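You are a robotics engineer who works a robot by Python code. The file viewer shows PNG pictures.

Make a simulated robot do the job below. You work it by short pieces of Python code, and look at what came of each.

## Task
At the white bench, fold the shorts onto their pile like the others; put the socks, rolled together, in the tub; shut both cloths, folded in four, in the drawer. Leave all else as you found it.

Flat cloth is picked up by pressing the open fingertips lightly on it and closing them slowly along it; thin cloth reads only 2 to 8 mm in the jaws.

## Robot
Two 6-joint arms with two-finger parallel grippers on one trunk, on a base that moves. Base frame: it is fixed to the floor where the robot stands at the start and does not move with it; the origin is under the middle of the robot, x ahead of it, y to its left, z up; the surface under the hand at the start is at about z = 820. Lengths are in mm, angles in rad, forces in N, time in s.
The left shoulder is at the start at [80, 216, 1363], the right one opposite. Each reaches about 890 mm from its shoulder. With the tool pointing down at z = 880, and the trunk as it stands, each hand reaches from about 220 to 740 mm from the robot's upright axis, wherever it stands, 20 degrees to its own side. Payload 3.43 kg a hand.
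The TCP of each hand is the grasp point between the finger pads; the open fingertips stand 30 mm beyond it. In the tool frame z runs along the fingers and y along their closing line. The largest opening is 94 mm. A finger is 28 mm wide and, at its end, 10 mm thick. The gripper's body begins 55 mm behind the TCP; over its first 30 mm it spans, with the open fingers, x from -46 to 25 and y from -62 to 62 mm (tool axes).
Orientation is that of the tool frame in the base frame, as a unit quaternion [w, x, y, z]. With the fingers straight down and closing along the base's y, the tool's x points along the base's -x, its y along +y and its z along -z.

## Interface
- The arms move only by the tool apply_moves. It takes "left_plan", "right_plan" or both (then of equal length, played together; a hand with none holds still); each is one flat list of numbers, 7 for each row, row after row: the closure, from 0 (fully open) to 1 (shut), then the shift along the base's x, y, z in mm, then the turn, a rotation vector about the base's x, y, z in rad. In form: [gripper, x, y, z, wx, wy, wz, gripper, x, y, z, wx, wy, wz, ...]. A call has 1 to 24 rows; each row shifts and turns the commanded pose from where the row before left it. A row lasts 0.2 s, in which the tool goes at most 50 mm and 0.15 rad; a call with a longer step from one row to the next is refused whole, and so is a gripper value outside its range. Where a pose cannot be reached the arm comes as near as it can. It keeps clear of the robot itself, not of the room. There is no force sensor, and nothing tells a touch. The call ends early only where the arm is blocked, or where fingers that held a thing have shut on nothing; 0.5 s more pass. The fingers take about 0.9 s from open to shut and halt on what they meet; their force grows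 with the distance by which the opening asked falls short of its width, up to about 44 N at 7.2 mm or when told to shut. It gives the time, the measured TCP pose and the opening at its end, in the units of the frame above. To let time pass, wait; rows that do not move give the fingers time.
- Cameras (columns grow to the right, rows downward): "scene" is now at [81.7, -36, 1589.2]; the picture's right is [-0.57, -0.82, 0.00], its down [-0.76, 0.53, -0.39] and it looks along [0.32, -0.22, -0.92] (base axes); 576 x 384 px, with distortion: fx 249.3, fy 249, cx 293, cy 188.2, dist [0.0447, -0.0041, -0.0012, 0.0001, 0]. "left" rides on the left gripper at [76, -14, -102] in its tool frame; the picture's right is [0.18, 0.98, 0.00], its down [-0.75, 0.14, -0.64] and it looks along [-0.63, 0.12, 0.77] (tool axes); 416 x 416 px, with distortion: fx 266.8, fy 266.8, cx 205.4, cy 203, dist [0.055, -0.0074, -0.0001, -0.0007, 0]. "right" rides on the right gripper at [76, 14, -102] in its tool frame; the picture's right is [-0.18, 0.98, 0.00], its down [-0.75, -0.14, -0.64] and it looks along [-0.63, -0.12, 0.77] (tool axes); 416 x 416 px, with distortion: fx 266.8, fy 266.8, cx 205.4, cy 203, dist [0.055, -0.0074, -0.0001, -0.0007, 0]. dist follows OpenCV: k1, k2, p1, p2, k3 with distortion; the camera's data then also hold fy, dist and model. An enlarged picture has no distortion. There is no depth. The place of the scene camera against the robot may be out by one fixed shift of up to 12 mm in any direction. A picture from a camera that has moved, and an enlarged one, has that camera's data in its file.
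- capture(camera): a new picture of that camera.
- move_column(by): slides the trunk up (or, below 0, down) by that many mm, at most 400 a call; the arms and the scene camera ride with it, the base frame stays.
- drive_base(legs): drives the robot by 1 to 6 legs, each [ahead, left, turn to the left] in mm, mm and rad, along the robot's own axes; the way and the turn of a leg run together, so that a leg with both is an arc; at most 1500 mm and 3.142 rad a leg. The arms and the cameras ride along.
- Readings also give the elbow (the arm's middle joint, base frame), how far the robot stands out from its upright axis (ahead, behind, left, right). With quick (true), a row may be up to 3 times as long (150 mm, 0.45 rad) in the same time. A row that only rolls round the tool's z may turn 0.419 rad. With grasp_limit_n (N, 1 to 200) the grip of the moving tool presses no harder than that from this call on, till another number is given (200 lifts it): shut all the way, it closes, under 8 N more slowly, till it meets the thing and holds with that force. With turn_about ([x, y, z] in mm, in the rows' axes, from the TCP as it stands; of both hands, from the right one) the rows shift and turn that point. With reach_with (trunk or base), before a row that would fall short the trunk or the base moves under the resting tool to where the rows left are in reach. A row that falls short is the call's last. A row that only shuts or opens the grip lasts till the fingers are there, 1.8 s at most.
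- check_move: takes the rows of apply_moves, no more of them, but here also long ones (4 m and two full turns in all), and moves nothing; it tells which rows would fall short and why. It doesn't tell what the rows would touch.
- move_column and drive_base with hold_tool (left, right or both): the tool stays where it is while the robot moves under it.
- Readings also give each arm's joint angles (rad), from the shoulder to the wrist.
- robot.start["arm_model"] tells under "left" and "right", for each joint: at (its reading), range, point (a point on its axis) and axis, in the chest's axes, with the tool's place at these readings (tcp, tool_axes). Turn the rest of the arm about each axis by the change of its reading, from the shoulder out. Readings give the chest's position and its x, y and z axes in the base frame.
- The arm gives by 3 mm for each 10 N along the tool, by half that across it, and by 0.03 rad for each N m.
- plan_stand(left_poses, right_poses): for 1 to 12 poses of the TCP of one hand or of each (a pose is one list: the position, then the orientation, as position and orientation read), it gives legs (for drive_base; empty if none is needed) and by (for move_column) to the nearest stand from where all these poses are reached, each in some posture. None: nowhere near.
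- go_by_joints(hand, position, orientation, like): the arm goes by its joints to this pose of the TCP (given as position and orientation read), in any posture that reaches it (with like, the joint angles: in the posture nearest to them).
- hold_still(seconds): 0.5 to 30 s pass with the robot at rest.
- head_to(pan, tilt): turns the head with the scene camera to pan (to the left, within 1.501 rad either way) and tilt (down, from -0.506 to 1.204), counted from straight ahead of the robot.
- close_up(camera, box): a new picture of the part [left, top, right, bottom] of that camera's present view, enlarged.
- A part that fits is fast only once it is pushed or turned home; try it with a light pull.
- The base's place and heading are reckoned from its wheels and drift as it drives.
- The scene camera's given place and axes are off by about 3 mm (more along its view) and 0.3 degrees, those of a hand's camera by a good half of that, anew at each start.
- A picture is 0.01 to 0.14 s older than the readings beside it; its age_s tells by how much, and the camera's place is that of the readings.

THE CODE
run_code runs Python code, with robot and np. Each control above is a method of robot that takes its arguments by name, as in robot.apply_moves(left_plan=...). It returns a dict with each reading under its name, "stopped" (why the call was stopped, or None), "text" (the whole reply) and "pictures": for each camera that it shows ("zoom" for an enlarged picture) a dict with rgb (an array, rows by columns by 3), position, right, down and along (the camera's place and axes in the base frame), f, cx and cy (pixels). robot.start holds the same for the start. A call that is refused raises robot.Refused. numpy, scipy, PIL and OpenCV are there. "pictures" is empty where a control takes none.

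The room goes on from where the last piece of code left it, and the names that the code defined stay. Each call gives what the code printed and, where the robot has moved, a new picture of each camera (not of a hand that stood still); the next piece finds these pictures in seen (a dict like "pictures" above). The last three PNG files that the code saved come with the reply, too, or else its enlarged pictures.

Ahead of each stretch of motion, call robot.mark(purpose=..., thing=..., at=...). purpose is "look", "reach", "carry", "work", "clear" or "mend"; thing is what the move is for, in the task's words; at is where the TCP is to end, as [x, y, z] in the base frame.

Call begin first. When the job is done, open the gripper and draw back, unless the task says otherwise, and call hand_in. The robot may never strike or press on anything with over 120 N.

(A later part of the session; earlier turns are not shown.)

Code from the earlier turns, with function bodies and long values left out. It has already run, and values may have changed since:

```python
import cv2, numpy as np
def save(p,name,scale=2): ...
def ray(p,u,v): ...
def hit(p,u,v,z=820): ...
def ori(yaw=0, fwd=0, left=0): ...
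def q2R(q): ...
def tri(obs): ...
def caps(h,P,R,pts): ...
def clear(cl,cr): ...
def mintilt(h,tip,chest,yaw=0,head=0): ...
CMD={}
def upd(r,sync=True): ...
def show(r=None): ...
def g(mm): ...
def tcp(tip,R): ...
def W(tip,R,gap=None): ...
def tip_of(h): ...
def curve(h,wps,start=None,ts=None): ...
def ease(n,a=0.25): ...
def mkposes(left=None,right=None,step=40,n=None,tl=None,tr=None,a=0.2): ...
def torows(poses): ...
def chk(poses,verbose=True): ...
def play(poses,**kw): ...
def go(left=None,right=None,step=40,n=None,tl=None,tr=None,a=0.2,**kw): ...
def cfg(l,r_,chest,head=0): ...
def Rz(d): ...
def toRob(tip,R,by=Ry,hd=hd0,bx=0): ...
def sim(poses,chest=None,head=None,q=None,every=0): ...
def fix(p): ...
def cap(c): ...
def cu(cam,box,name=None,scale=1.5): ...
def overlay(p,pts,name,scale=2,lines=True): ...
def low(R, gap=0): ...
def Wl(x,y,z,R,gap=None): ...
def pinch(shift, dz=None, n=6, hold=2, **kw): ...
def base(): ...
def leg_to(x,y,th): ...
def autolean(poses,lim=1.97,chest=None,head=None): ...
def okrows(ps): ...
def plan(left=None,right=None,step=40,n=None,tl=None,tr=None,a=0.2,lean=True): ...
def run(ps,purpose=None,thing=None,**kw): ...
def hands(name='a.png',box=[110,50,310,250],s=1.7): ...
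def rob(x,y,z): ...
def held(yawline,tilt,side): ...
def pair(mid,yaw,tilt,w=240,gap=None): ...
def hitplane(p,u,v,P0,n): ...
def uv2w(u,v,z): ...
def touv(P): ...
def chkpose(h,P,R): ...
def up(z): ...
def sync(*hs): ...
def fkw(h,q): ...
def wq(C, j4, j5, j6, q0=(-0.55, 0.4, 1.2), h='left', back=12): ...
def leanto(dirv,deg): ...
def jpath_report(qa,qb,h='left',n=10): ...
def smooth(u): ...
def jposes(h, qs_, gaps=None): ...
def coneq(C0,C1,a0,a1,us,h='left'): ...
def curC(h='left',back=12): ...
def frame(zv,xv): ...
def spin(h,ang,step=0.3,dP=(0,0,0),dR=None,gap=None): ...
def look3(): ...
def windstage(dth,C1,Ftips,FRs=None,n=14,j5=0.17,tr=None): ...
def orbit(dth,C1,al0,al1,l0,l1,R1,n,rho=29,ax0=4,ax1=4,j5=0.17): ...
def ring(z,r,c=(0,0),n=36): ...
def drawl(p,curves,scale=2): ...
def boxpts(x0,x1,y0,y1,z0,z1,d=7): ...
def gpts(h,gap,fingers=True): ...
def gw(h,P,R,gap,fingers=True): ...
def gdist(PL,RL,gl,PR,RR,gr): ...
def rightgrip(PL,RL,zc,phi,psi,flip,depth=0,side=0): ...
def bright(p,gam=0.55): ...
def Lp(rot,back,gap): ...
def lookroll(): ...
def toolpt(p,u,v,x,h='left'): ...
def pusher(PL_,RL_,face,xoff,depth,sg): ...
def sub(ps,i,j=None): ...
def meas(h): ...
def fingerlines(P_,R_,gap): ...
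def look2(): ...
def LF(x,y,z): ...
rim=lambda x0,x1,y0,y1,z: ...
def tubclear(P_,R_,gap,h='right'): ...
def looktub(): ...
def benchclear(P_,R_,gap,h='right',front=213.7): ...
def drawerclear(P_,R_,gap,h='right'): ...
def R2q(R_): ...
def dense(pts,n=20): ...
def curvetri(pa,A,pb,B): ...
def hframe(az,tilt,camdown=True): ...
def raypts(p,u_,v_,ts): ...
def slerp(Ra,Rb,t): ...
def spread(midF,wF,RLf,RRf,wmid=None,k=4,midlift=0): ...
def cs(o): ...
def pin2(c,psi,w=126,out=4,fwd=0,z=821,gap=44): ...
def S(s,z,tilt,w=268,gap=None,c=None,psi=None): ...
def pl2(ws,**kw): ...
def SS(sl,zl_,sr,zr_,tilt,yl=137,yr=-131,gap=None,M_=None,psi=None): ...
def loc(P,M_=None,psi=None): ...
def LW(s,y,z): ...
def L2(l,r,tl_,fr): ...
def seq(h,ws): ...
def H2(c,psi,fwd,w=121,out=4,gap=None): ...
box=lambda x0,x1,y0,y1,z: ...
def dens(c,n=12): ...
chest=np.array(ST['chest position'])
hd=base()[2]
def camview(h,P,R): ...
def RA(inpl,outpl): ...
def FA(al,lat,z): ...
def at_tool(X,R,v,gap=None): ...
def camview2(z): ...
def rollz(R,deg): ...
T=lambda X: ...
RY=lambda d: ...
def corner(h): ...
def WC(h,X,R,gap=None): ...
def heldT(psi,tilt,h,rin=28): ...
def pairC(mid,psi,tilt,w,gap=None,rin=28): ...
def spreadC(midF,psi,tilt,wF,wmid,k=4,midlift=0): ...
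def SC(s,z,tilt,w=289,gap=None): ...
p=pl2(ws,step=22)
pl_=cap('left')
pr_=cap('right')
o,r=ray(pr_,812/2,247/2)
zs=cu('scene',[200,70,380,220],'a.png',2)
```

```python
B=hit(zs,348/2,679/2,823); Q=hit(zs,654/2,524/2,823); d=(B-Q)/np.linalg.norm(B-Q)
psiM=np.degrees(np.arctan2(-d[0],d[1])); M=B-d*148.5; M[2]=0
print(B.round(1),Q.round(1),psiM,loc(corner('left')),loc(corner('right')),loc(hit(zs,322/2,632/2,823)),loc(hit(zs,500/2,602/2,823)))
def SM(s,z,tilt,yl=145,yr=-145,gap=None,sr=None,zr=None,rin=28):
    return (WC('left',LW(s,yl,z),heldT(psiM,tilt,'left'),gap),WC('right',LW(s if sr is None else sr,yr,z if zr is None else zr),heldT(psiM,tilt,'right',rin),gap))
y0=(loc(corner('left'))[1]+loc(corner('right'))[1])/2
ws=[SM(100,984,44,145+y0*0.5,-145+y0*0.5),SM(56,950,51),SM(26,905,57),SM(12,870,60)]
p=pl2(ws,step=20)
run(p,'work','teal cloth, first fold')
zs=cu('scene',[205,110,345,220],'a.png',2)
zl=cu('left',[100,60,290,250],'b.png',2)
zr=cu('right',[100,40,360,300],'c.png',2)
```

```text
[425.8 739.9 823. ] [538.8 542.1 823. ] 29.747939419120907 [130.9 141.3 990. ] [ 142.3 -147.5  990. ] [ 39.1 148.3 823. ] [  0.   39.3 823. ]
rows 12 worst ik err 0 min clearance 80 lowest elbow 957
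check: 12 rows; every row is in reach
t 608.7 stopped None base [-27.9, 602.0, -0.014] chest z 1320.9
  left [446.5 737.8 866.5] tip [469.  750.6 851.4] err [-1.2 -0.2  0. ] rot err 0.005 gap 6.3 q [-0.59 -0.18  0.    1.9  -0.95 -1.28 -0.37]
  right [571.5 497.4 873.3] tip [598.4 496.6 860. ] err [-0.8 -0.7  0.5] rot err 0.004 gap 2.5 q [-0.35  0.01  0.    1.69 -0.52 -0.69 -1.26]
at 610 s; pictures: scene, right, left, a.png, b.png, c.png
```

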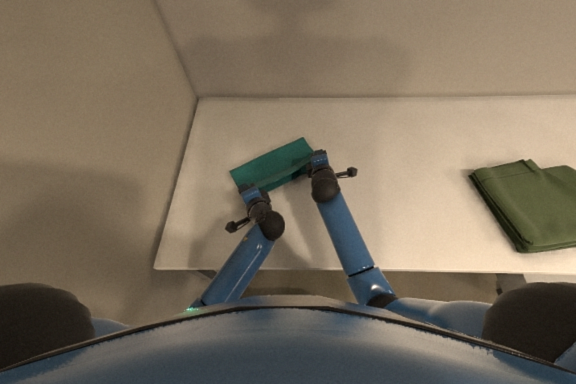

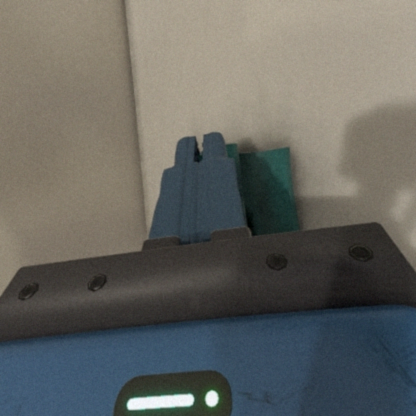

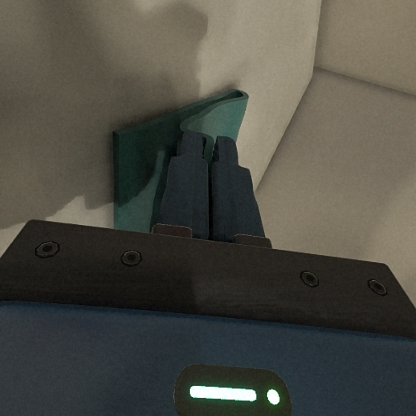

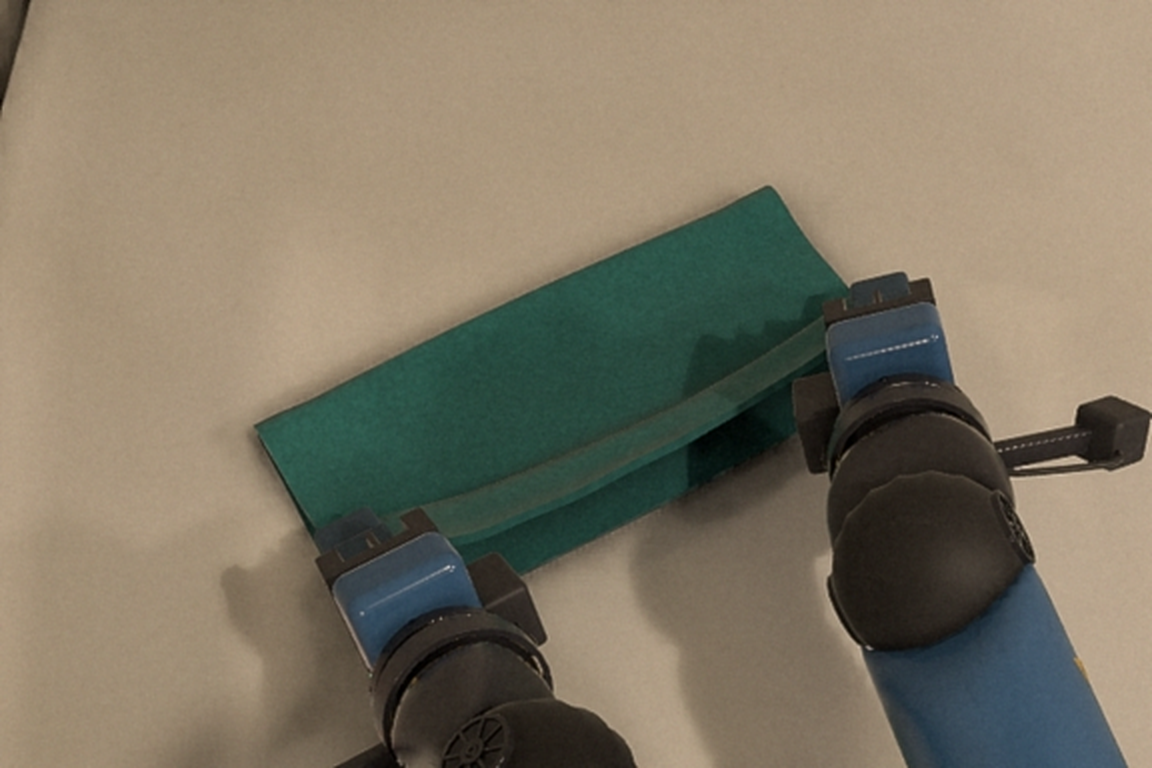

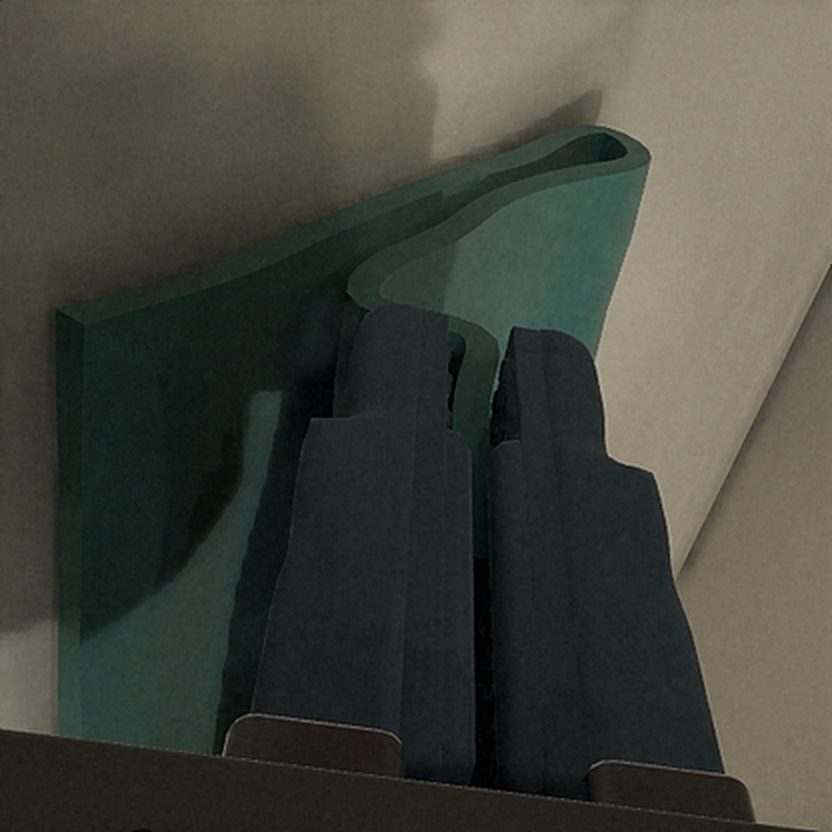

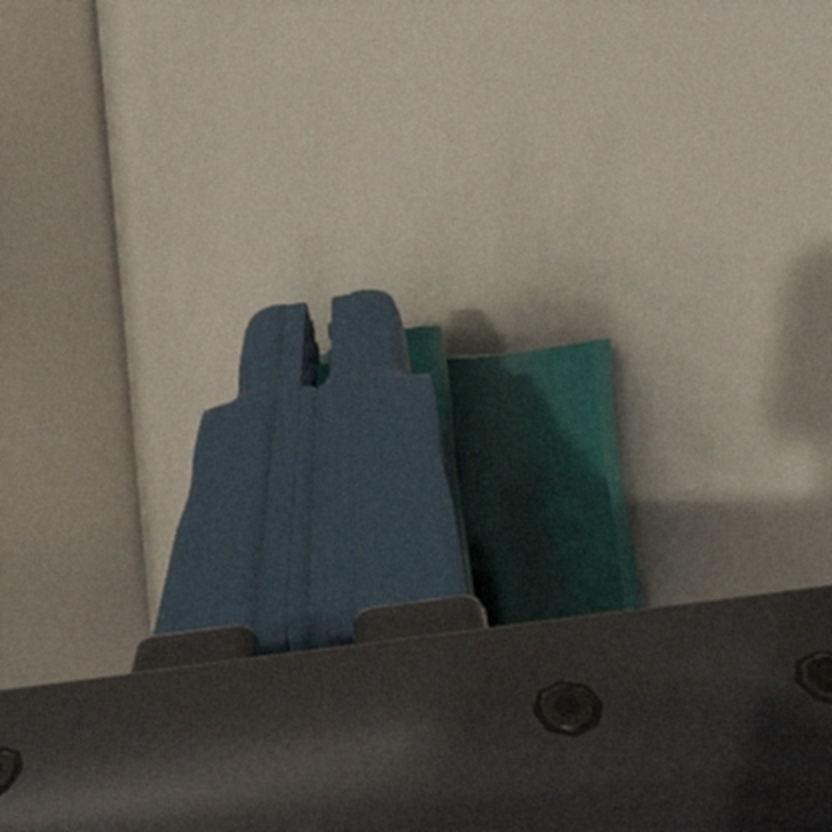

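```python
print('B',loc(hit(zl,68/2,316/2,822)),'C',loc(hit(zr,611/2,340/2,822)))
print('fold L',loc(tri([(zs,257/2,427/2),(zl,650/2,157/2)])[0]),[loc(hit(zs,u/2,v/2,834)) for u,v in((257,427),(500,305),(770,186))])
print('corners',loc(corner('left')),loc(corner('right')))
print('Z bend',loc(hit(zl,348/2,293/2,835)))
```

```text
B [  5.  152.1 822. ] C [   3.1 -146.3  822. ]
fold L [130.8 147.2 837.3] [array([132.3, 145.2, 834. ]), array([137.7,   7.8, 834. ]), array([ 134.5, -153.4,  834. ])]
corners [ 12. 145. 870.] [  12. -145.  870.]
Z bend [ 38.5 149.7 835. ]
at 610 s; pictures: none, as the robot has not moved
```

```python
kw=dict(yl=147,yr=-142)
ws=[SM(45,922,54,**kw),SM(100,977,46,**kw),SM(148,972,43,**kw),SM(125,950,47,**kw),SM(72,920,53,**kw),SM(32,887,57,**kw),SM(12,862,60,zr=855,**kw)]
p=pl2(ws,step=24)
run(p,'mend','teal cloth, first fold')
zs=cu('scene',[205,110,345,220],'a.png',2)
zl=cu('left',[100,60,290,250],'b.png',2)
zr=cu('right',[100,40,360,300],'c.png',2)
```

```text
rows 20 worst ik err 0 min clearance 79 lowest elbow 957
check: 20 rows; every row is in reach
t 614.3 stopped None base [-27.9, 602.0, -0.014] chest z 1320.9
  left [446.2 739.9 858.9] tip [468.8 752.7 843.9] err [-0.5  0.2  0.4] rot err 0.004 gap 6.3 q [-0.59 -0.18  0.    1.88 -0.96 -1.26 -0.35]
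  right [569.6 499.6 858.4] tip [596.5 498.9 845.1] err [-1.2 -1.1  0.6] rot err 0.009 gap 2.5 q [-0.35  0.01  0.    1.65 -0.56 -0.65 -1.21]
at 615 s; pictures: scene, right, left, a.png, b.png, c.png
```

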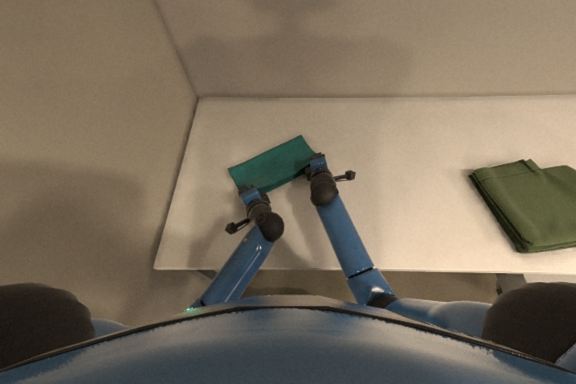

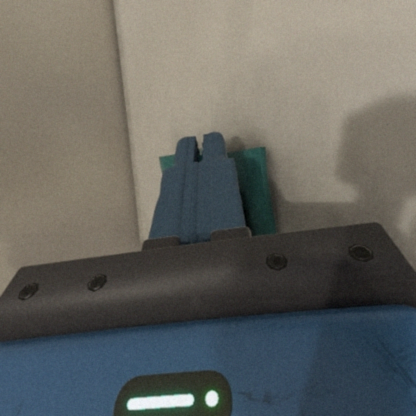

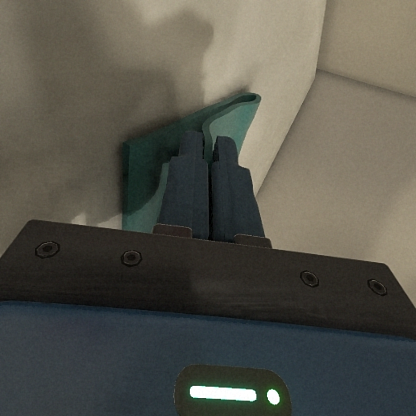

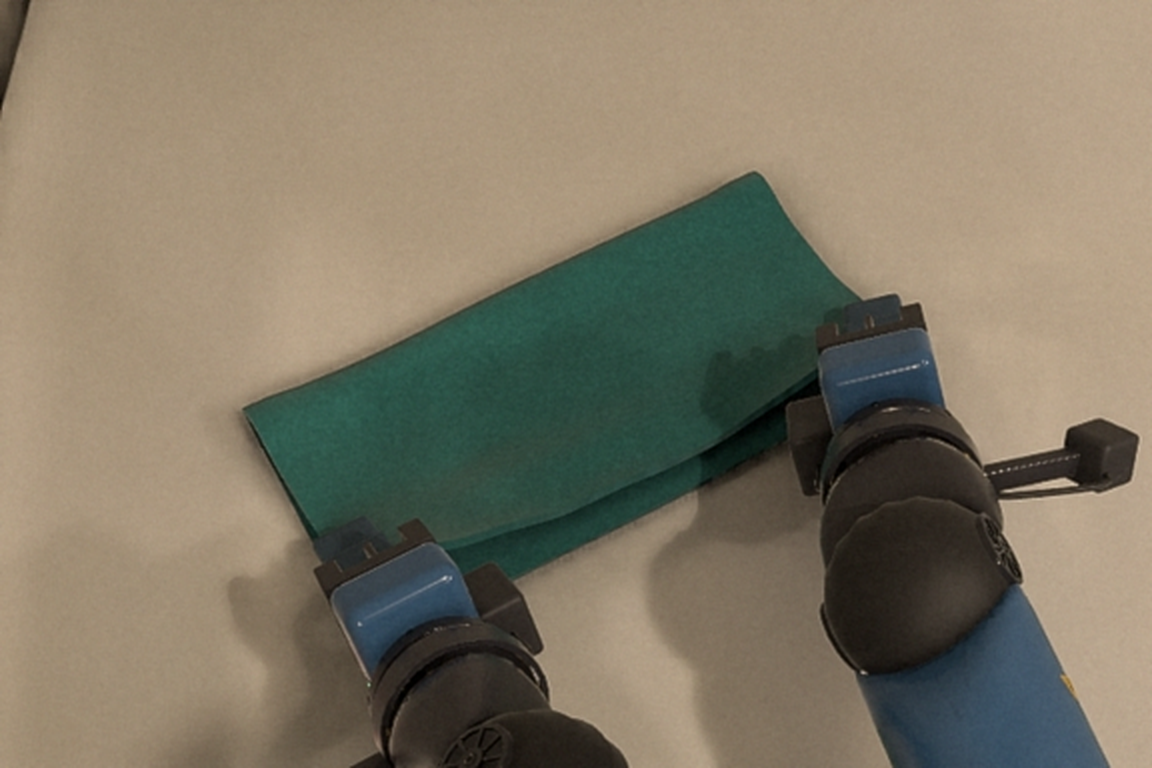

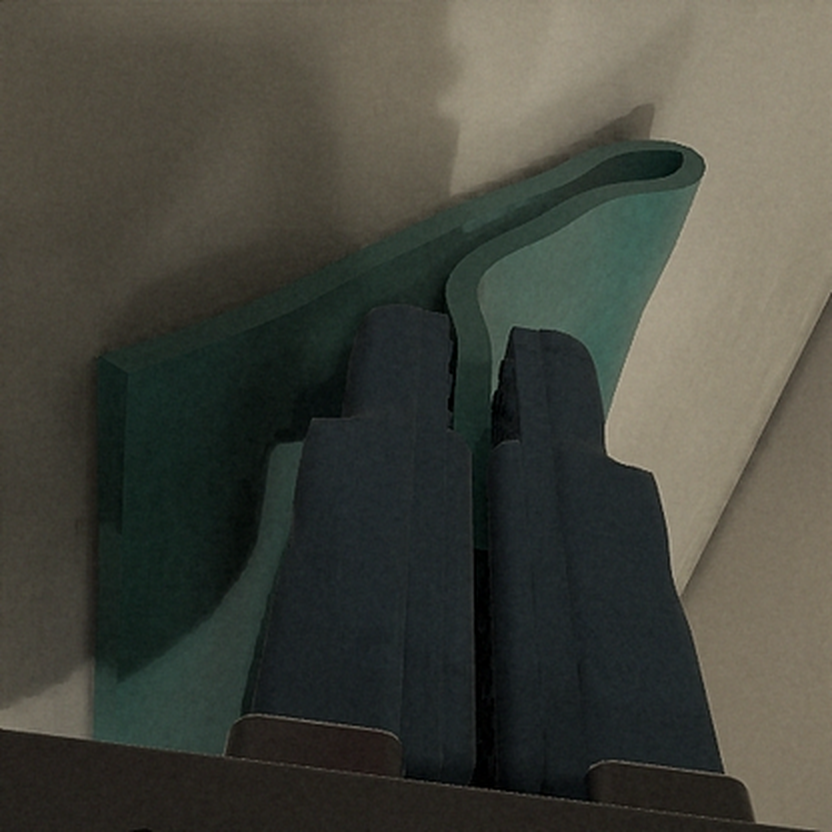

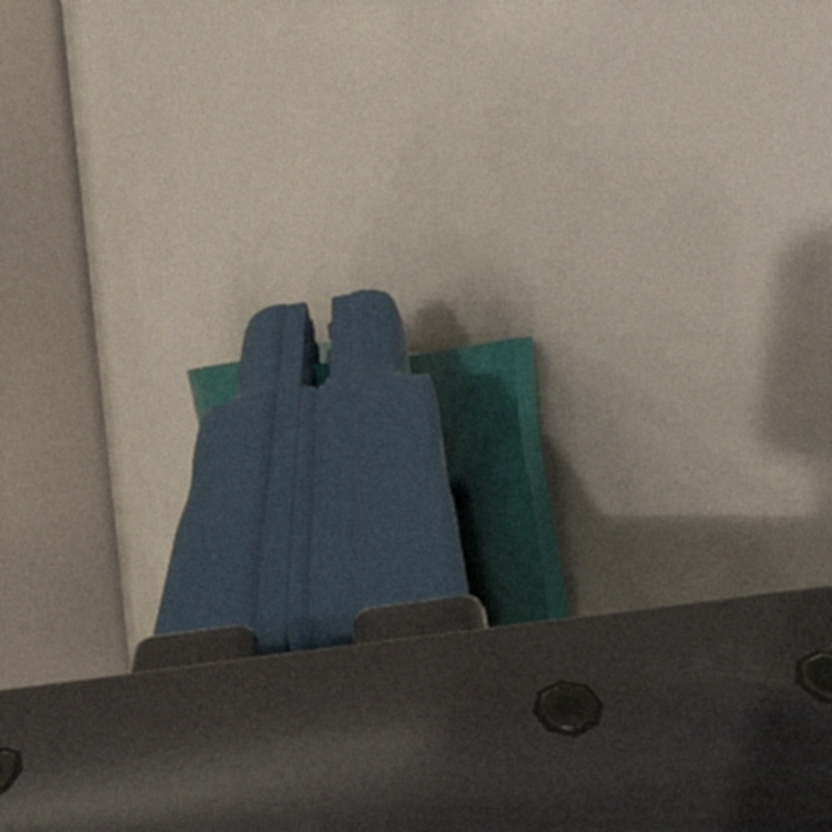

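```python
print('B',loc(hit(zl,112/2,362/2,822)),'C',loc(hit(zr,532/2,338/2,822)),[loc(hit(zs,u/2,v/2,834)) for u,v in((245,410),(500,293),(757,172))])
kw=dict(yl=149,yr=-143)
ws=[SM(8,861,60,zr=853,**kw),SM(6,860,60,zr=852,**kw),SM(6,860,60,zr=852,gap=14,**kw),SM(5,860,60,zr=852,gap=18,**kw),SM(-5,861,60,zr=853,gap=18,**kw),SM(-22,863,60,zr=856,gap=20,**kw),SM(-40,869,58,zr=864,gap=22,**kw),SM(-50,882,54,zr=878,gap=27,**kw),SM(-52,897,49,zr=892,gap=32,yl=146,yr=-140),SM(-52,904,46,zr=899,gap=35,yl=144,yr=-138)]
p={'left':seq('left',[w[0] for w in ws]),'right':seq('right',[w[1] for w in ws])}
print([round(min(gw(h,a[0],a[1],18)[:,2].min() for a in p[h]),1) for h in p])
run(p,'clear','teal cloth')
zs=cu('scene',[205,110,345,220],'a.png',2)
zl=cu('left',[100,40,310,250],'b.png',2)
zr=cu('right',[100,40,360,300],'c.png',2)
```

```text
B [  3.8 152.4 822. ] C [   3.2 -146.2  822. ] [array([144.5, 146.2, 834. ]), array([144.5,   4.2, 834. ]), array([ 146.3, -152.7,  834. ])]
[np.float64(825.0), np.float64(819.5)]
rows 10 worst ik err 0 min clearance 73 lowest elbow 957
check: 10 rows; every row is in reach
t 619.5 stopped None base [-27.9, 602.0, -0.014] chest z 1320.9
  left [391.1 704.9 898.7] tip [409.9 715.7 877.9] err [-0.7  0.1 -0.4] rot err 0.005 gap 35.3 q [-0.71 -0.18  0.    2.13 -0.76 -1.61 -0.48]
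  right [513.3 472.4 903.1] tip [536.7 469.6 884.6] err [-0.7 -0.4  0.2] rot err 0.005 gap 35.3 q [-0.35 -0.07  0.    1.98 -0.39 -1.09 -1.52]
at 620 s; pictures: scene, right, left, a.png, b.png, c.png
```

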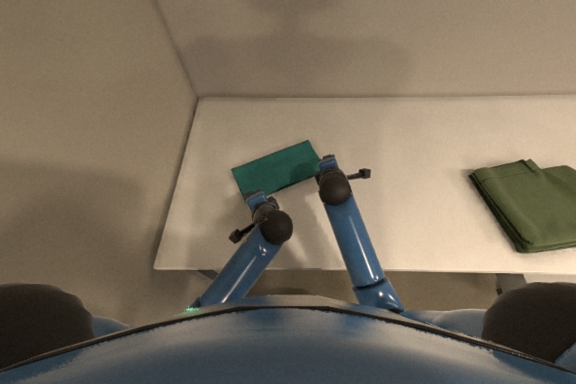

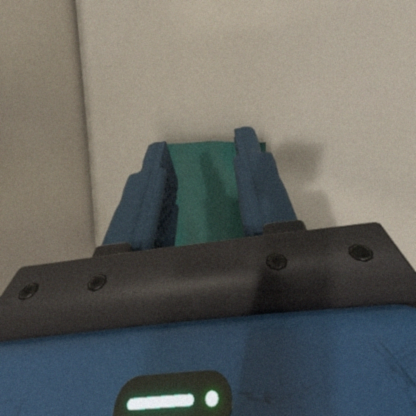

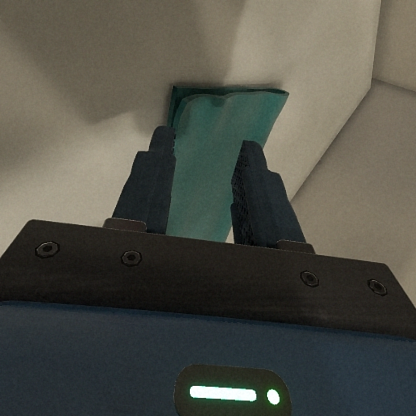

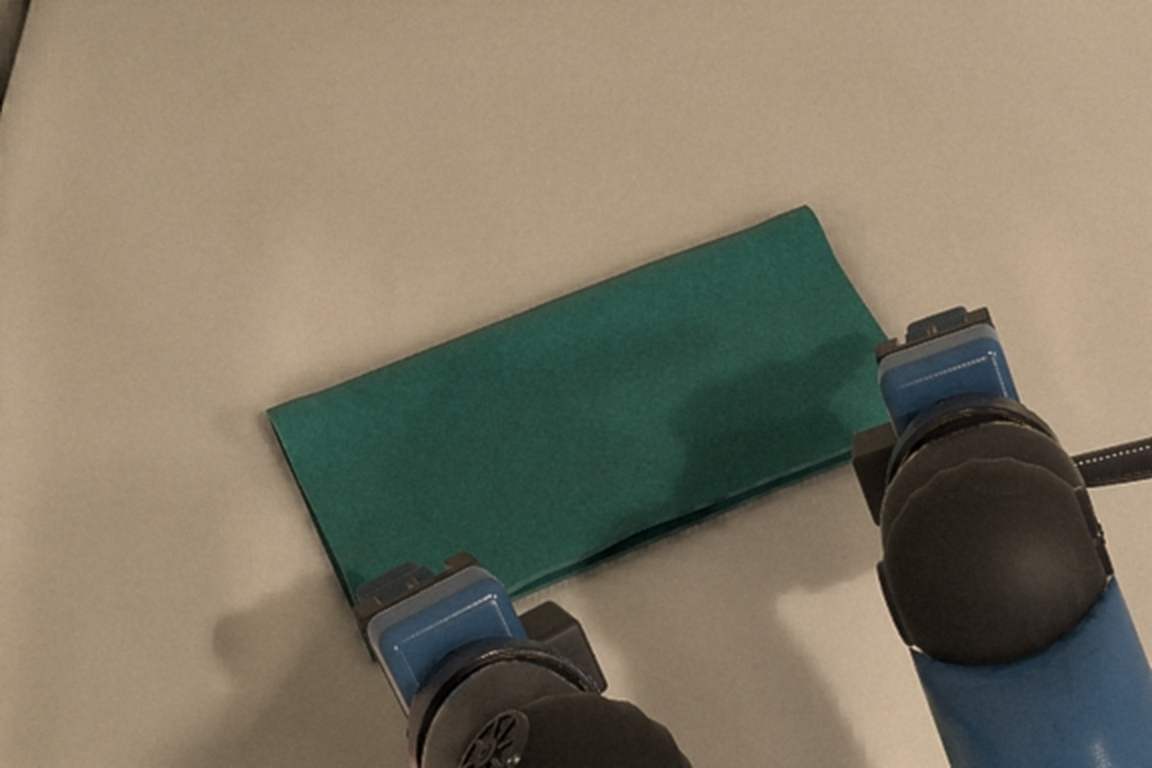

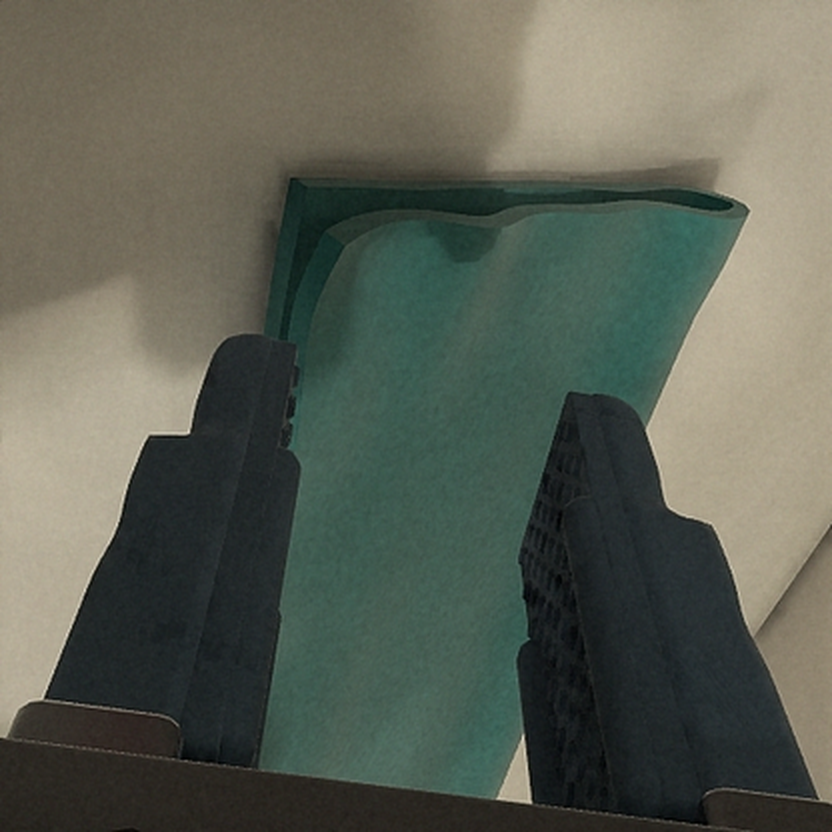

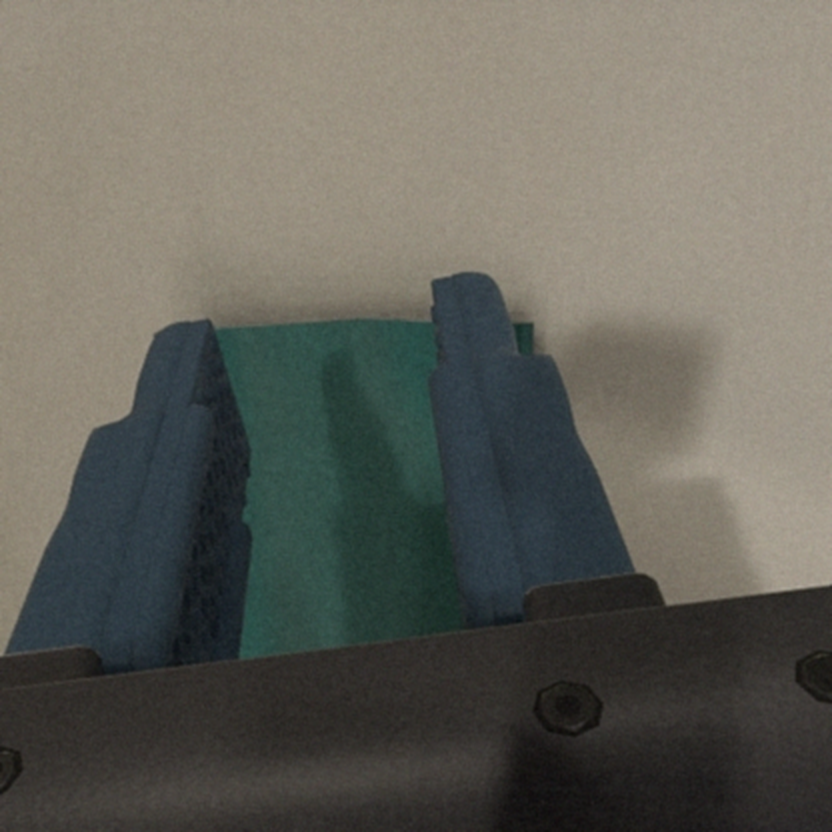

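```python
B=hit(zl,297/2,181/2,822); C=hit(zr,533/2,324/2,822); FL=hit(zs,268/2,412/2,832); FR=hit(zs,808/2,207/2,832)
d=(B-C)/np.linalg.norm(B-C); d2=(FL-FR)/np.linalg.norm(FL-FR)
print(np.linalg.norm(B-C),np.linalg.norm(FL-FR),np.degrees(np.arctan2(-d[0],d[1])),np.degrees(np.arctan2(-d2[0],d2[1])))
psiM=float(np.degrees(np.arctan2(-d[0]-d2[0],d[1]+d2[1]))); M=(B+C)/2; M[2]=0
for k,v in dict(B=B,C=C,FL=FL,FR=FR,A=hit(zl,333/2,235/2,826),Fm=hit(zs,540/2,307/2,832),Nlow=hit(zs,660/2,540/2,822),Nup=hit(zs,660/2,525/2,828),N2=hit(zs,560/2,582/2,822),N3=hit(zs,780/2,490/2,822)).items(): print(k,loc(v))
for psi in(psiM-90,):
    l,r_=pin2(LW(71,-4,0),psi,w=120); cfg(l,r_,chest,hd)
print(LW(71,-4,0))
```

```text
297.6909603984525 301.963407201523 24.07748067786555 24.79860402888274
B [  0.9 148.8 822. ]
C [  -0.9 -148.8  822. ]
FL [143.4 145.6 832. ]
FR [ 145.3 -156.4  832. ]
A [  8. 141. 826.]
Fm [145.3  -1.5 832. ]
Nlow [ -1.5  -1.3 822. ]
Nup [  2.9  -3.4 828. ]
N2 [ -1.9  51.2 822. ]
N3 [ -1.1 -66.2 822. ]
left 0.0 [-0.25  0.71  0.93  0.04 -1.69 -2.44] right 0.0 [-0.47  0.37  1.5  -0.   -1.8   0.03] clear 8
[548.40348748 632.67849257   0.        ]
at 620 s; pictures: none, as the robot has not moved
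```

```python
c2=LW(72,-5,0); psi2=psiM-90
for out in(4,6,8):
    l,r_=pin2(c2,psi2,w=121,out=out,z=822.5,gap=48); cfg(l,r_,chest,hd)
OUT=7
lF,rF=pin2(c2,psi2,w=121,out=OUT,z=822,gap=48)
lU,rU=pin2(c2,psi2,w=121,out=OUT,z=858,gap=48)
p=plan(left=[W(LW(70,125,893),ori(-100,20),44),W(LW(138,48,880),ori(-145,2),48),lU,lF],right=[W(LW(-15,-95,888),slerp(CMD['right'][1],rU[1],0.45),44),W(LW(4,-40,878),slerp(CMD['right'][1],rU[1],0.85),48),rU,rF],tl=[0.36,0.66,0.85,1],tr=[0.36,0.66,0.85,1],step=34)
sim(p,every=3); chk(p)
d_=[round(gdist(a[0],a[1],48,b[0],b[1],48)) for a,b in zip(p['left'],p['right'])]; print(d_)
print([round(min(gw(h,a[0],a[1],48)[:,2].min() for a in p[h][:-6]),1) for h in p])
```

```text
left 0.0 [-0.25  0.72  0.92  0.04 -1.69 -2.44] right 0.0 [-0.47  0.38  1.5  -0.   -1.81  0.03] clear 8
left 0.0 [-0.24  0.75  0.86  0.07 -1.69 -2.45] right 0.0 [-0.47  0.35  1.53 -0.   -1.78  0.03] clear 19
left 0.0 [-0.24  0.78  0.81  0.09 -1.69 -2.46] right 0.0 [-0.47  0.33  1.57 -0.   -1.76  0.03] clear 27
0 [0.0, 0.0] 74 [-0.7  -0.18  2.13 -0.74 -1.61 -0.52] [-0.35 -0.07  1.98 -0.4  -1.1  -1.5 ]
3 [0.0, 0.0] 85 [-0.54 -0.17  2.19 -0.56 -1.58 -0.81] [-0.4  -0.03  1.99 -0.43 -1.25 -1.34]
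6 [0.0, 0.0] 96 [-0.29 -0.03  2.17 -0.24 -1.68 -1.3 ] [-0.45  0.06  1.97 -0.44 -1.5  -1.06]
9 [0.0, 0.0] 104 [-0.16  0.18  1.98 -0.04 -1.85 -1.69] [-0.48  0.17  1.91 -0.37 -1.71 -0.78]
12 [0.0, 0.0] 81 [-0.16  0.42  1.63  0.   -1.9  -2.08] [-0.47  0.28  1.8  -0.25 -1.85 -0.46]
15 [0.0, 0.0] 46 [-0.2   0.62  1.26  0.02 -1.88 -2.36] [-0.47  0.35  1.7  -0.1  -1.9  -0.16]
18 [0.0, 0.0] 22 [-0.24  0.76  0.94  0.08 -1.8  -2.45] [-0.47  0.37  1.62 -0.   -1.86  0.03]
21 [0.0, 0.0] 22 [-0.24  0.76  0.85  0.08 -1.71 -2.46] [-0.47  0.35  1.56 -0.   -1.79  0.03]
23 [0.0, 0.0] 23 [-0.24  0.77  0.83  0.08 -1.69 -2.46] [-0.47  0.34  1.55 -0.   -1.77  0.03]
rows 24 worst ik err 0 min clearance 20 lowest elbow 957
check: 24 rows; every row is in reach
[87, 89, 91, 93, 96, 98, 100, 99, 97, 91, 83, 75, 67, 58, 50, 44, 38, 35, 36, 36, 36, 36, 36, 36]
[np.float64(854.4), np.float64(855.7)]
at 620 s; pictures: scene
```

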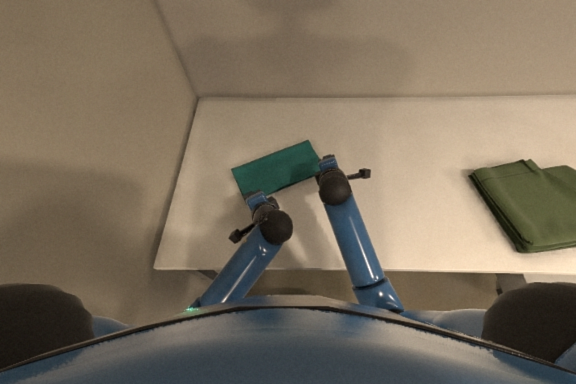

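```python
c2=LW(73,-5,0); W2=119
lF,rF=pin2(c2,psi2,w=W2,out=OUT,z=822,gap=48)
lU,rU=pin2(c2,psi2,w=W2,out=OUT,z=858,gap=48)
p=plan(left=[W(LW(70,125,893),ori(-100,20),44),W(LW(138,48,880),ori(-145,2),48),lU,lF],right=[W(LW(-15,-95,888),slerp(CMD['right'][1],rU[1],0.45),44),W(LW(6,-40,878),slerp(CMD['right'][1],rU[1],0.85),48),rU,rF],tl=[0.36,0.66,0.85,1],tr=[0.36,0.66,0.85,1],step=34)
run(p,'reach','teal cloth, middle')
zs=cu('scene',[205,110,345,220],'a.png',2)
zr=cu('right',[20,0,416,396],'c.png',2)
zl=cu('left',[0,0,400,400],'b.png',2)
```

```text
rows 24 worst ik err 0 min clearance 19 lowest elbow 957
check: 24 rows; every row is in reach
t 624.7 stopped None base [-28.0, 602.0, -0.014] chest z 1321.1
  left [607.6 657.8 856.3] tip [604.6 656.4 826.5] err [-0.5 -0.9  2.8] rot err 0.012 gap 48.1 q [-0.24  0.76  0.    0.86  0.07 -1.7  -2.45]
  right [493.  605.6 856.2] tip [496.4 607.1 826.4] err [-0.1 -0.9  2.7] rot err 0.005 gap 48.3 q [-0.48  0.35  0.    1.54 -0.   -1.77  0.03]
at 625 s; pictures: scene, right, left, a.png, c.png, b.png
```

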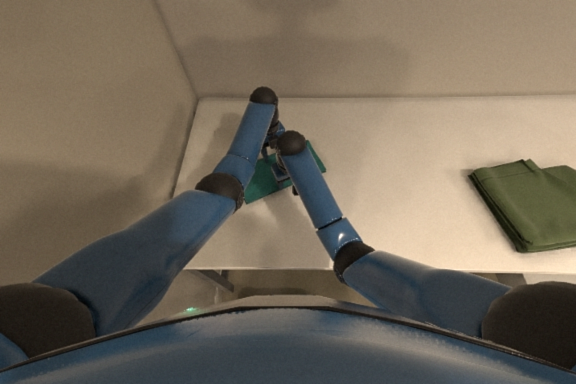

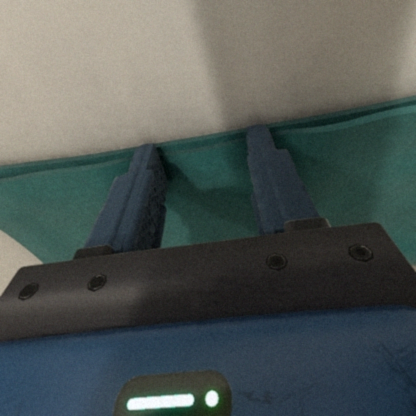

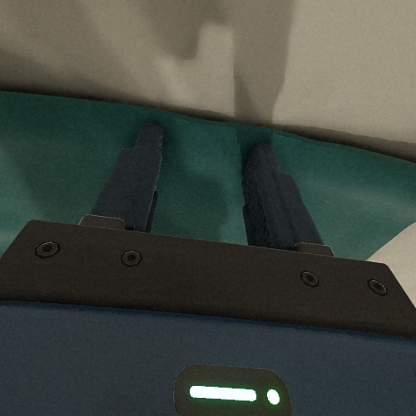

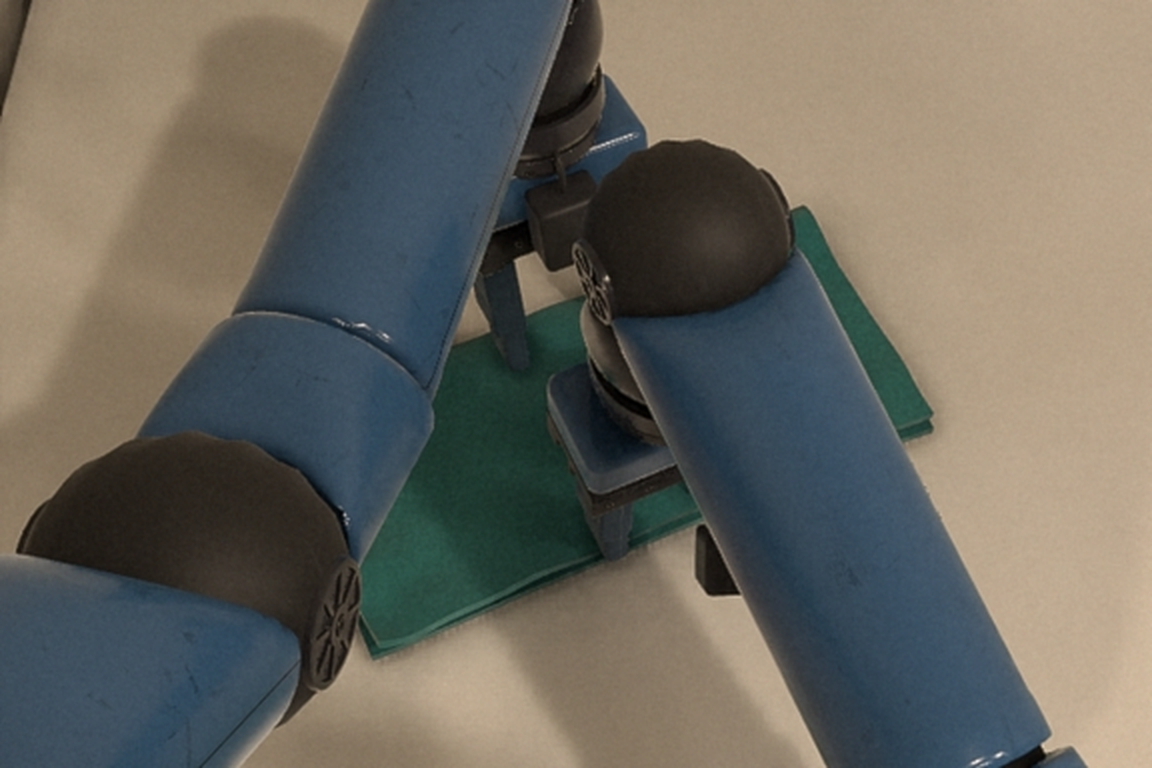

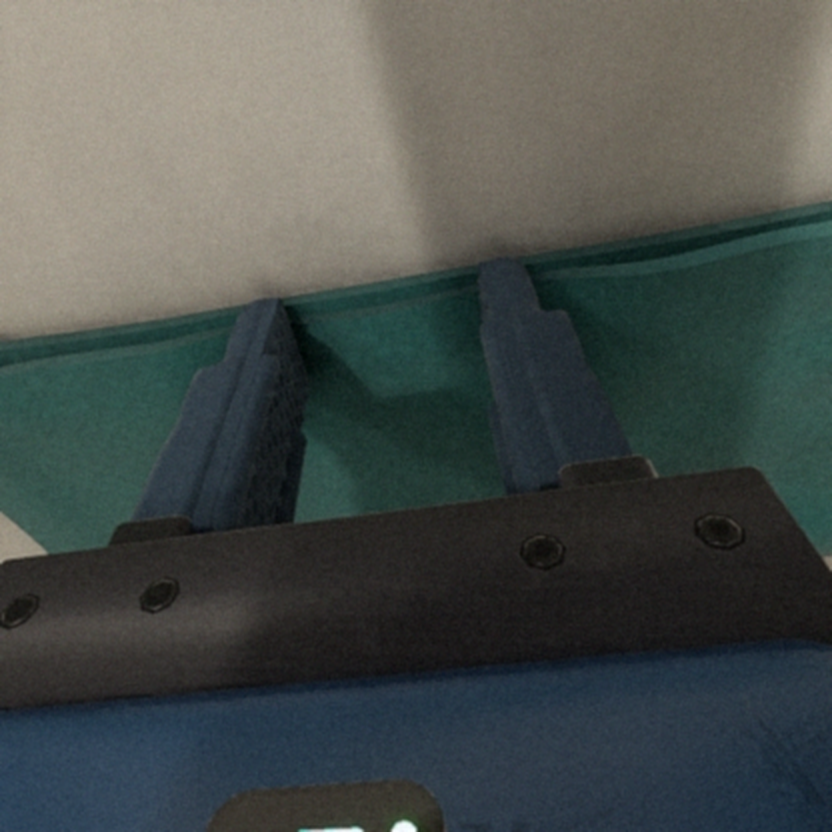

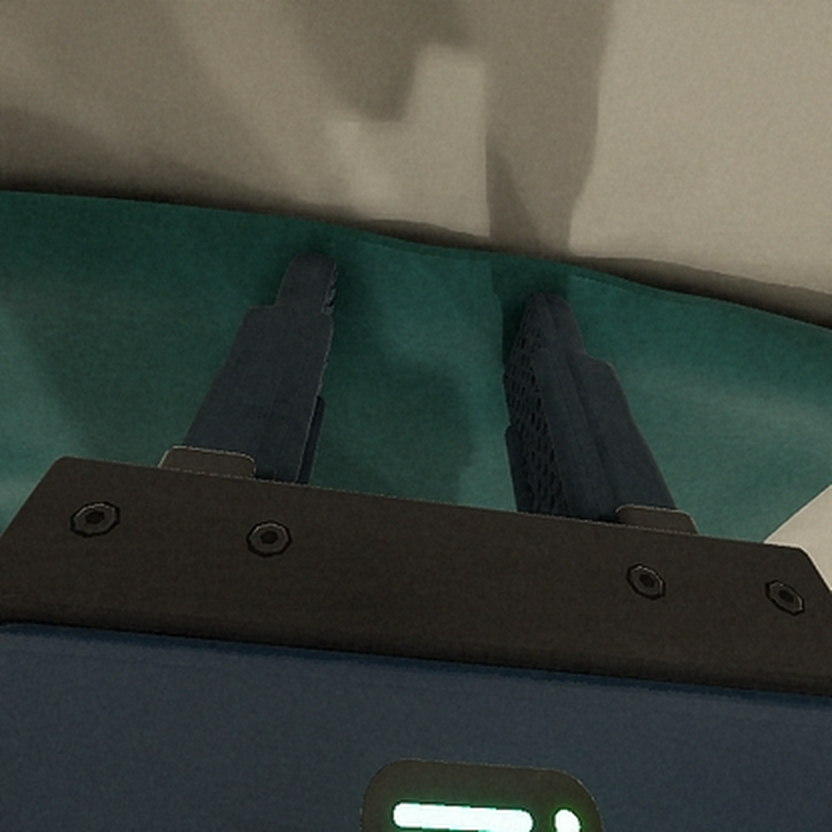

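```python
robot.mark(purpose='work',thing='teal cloth, second fold',at=[round(float(x)) for x in CMD['right'][0]])
pinch({'left':[0,0,0],'right':[0,0,0]},n=7,hold=3); show()
zr=cu('right',[120,70,280,230],'c.png',2)
zl=cu('left',[120,70,280,230],'b.png',2)
```

```text
t 633.4 stopped None base [-27.9, 602.0, -0.014] chest z 1320.9
  left [607.8 658.3 856.3] tip [604.6 656.8 826.5] err [-0.3 -0.4  2.8] rot err 0.005 gap 8.4 q [-0.24  0.76  0.    0.85  0.08 -1.7  -2.46]
  right [492.8 606.4 856.9] tip [496.3 608.  827.1] err [-0.3 -0.1  3.4] rot err 0.008 gap 6.9 q [-0.48  0.35  0.    1.54 -0.   -1.77  0.03]
at 633 s; pictures: scene, right, left, c.png, b.png
```

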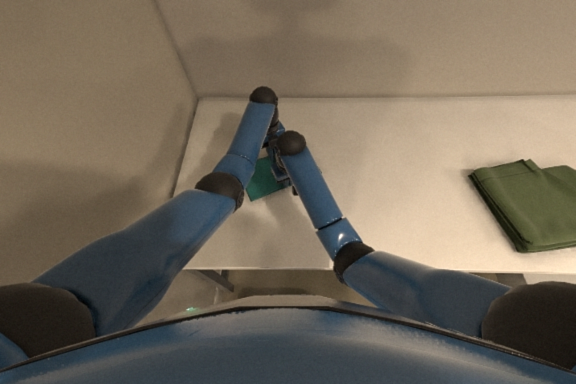

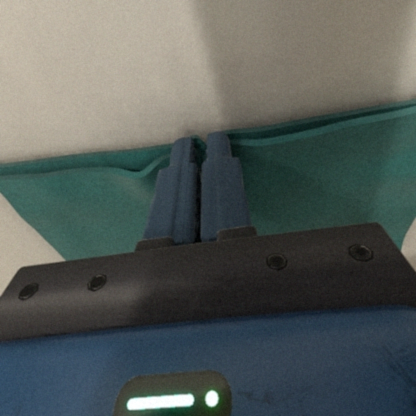

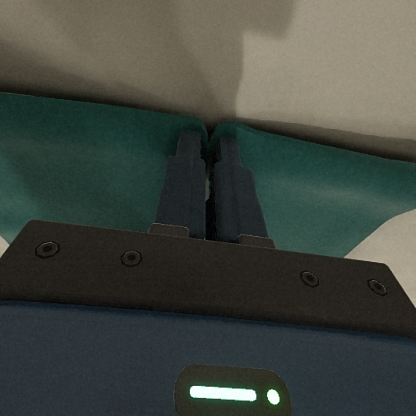

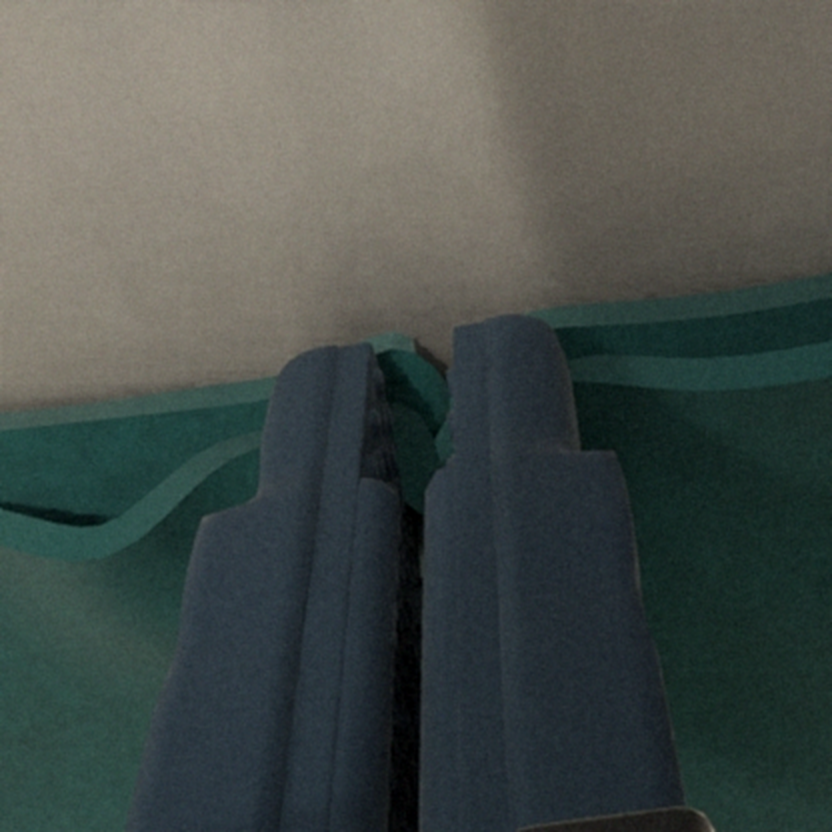

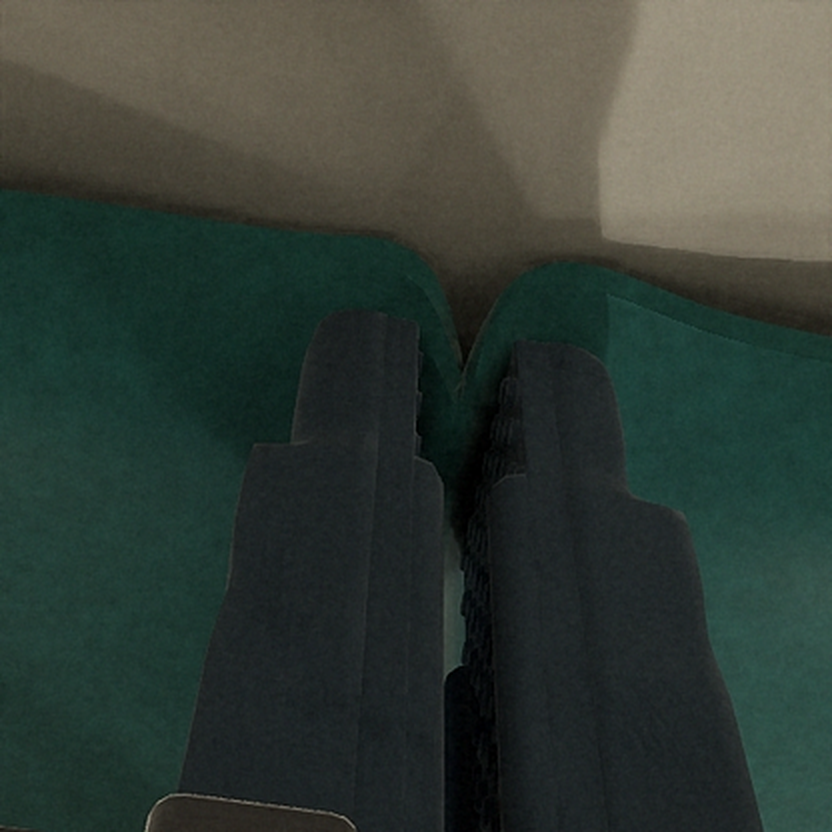

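```python
ws=[H2(c2+np.array([2,-2,866]),psi2+3,3,W2,OUT),H2(c2+np.array([10,-8,926]),psi2+18,18,W2+1,OUT-1),H2([556,610,992],-24,30,120,5),H2([534,594,1040],-1,36,120,4)]
ts=[0.16,0.42,0.72,1]
p=pl2(ws,tl=ts,tr=ts,step=24,lean=True)
print([round(gdist(a[0],a[1],9,b[0],b[1],9)) for a,b in zip(p['left'],p['right'])])
sim(p,every=3)
run(p,'work','teal cloth, second fold')
zs=cu('scene',[215,60,365,220],'a.png',2)
zr=cu('right',[116,0,416,300],'c.png',2)
zl=cu('left',[0,0,300,300],'b.png',2)
```

```text
[34, 34, 34, 34, 34, 34, 33, 32, 32, 32, 31, 30, 29, 28, 27, 28, 28, 28, 27, 26, 25, 24, 24, 24]
0 [0.0, 0.0] 22 [-0.24  0.77  0.82  0.08 -1.69 -2.46] [-0.47  0.35  1.54 -0.01 -1.77  0.03]
3 [0.0, 0.0] 23 [-0.23  0.75  0.94  0.1  -1.76 -2.43] [-0.48  0.37  1.58 -0.03 -1.83 -0.  ]
6 [0.0, 0.0] 29 [-0.19  0.68  1.18  0.18 -1.84 -2.33] [-0.51  0.4   1.66 -0.13 -1.92 -0.13]
9 [0.0, 0.0] 44 [-0.15  0.59  1.43  0.27 -1.85 -2.18] [-0.54  0.42  1.72 -0.28 -1.96 -0.34]
12 [0.0, 0.0] 48 [-0.15  0.51  1.66  0.27 -1.84 -1.96] [-0.53  0.4   1.84 -0.35 -1.95 -0.6 ]
15 [0.0, 0.0] 47 [-0.18  0.42  1.89  0.21 -1.82 -1.73] [-0.51  0.38  1.96 -0.37 -1.92 -0.87]
18 [0.0, 0.0] 46 [-0.27  0.38  2.05  0.04 -1.85 -1.5 ] [-0.45  0.36  2.09 -0.28 -1.91 -1.11]
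21 [0.0, 0.0] 44 [-0.36  0.35  2.15 -0.13 -1.89 -1.34] [-0.39  0.35  2.16 -0.18 -1.9  -1.28]
23 [0.0, 0.0] 44 [-0.38  0.35  2.17 -0.16 -1.9  -1.32] [-0.38  0.35  2.17 -0.16 -1.9  -1.31]
rows 24 worst ik err 0 min clearance 22 lowest elbow 993
rows 24 worst ik err 0 min clearance 22 lowest elbow 993
check: 24 rows; every row is in reach
t 638.6 stopped None base [-27.9, 602.0, -0.014] chest z 1320.9
  left [ 516.8  655.6 1063.9] tip [ 534.4  653.3 1039.7] err [-0.7 -0.8 -0.3] rot err 0.006 gap 7.1 q [-0.39  0.35  0.    2.18 -0.17 -1.9  -1.32]
  right [ 515.2  531.7 1064.1] tip [ 532.7  533.4 1039.8] err [-0.1 -0.5 -0.1] rot err 0.005 gap 6.3 q [-0.38  0.35  0.    2.17 -0.16 -1.91 -1.32]
at 639 s; pictures: scene, right, left, a.png, c.png, b.png
```

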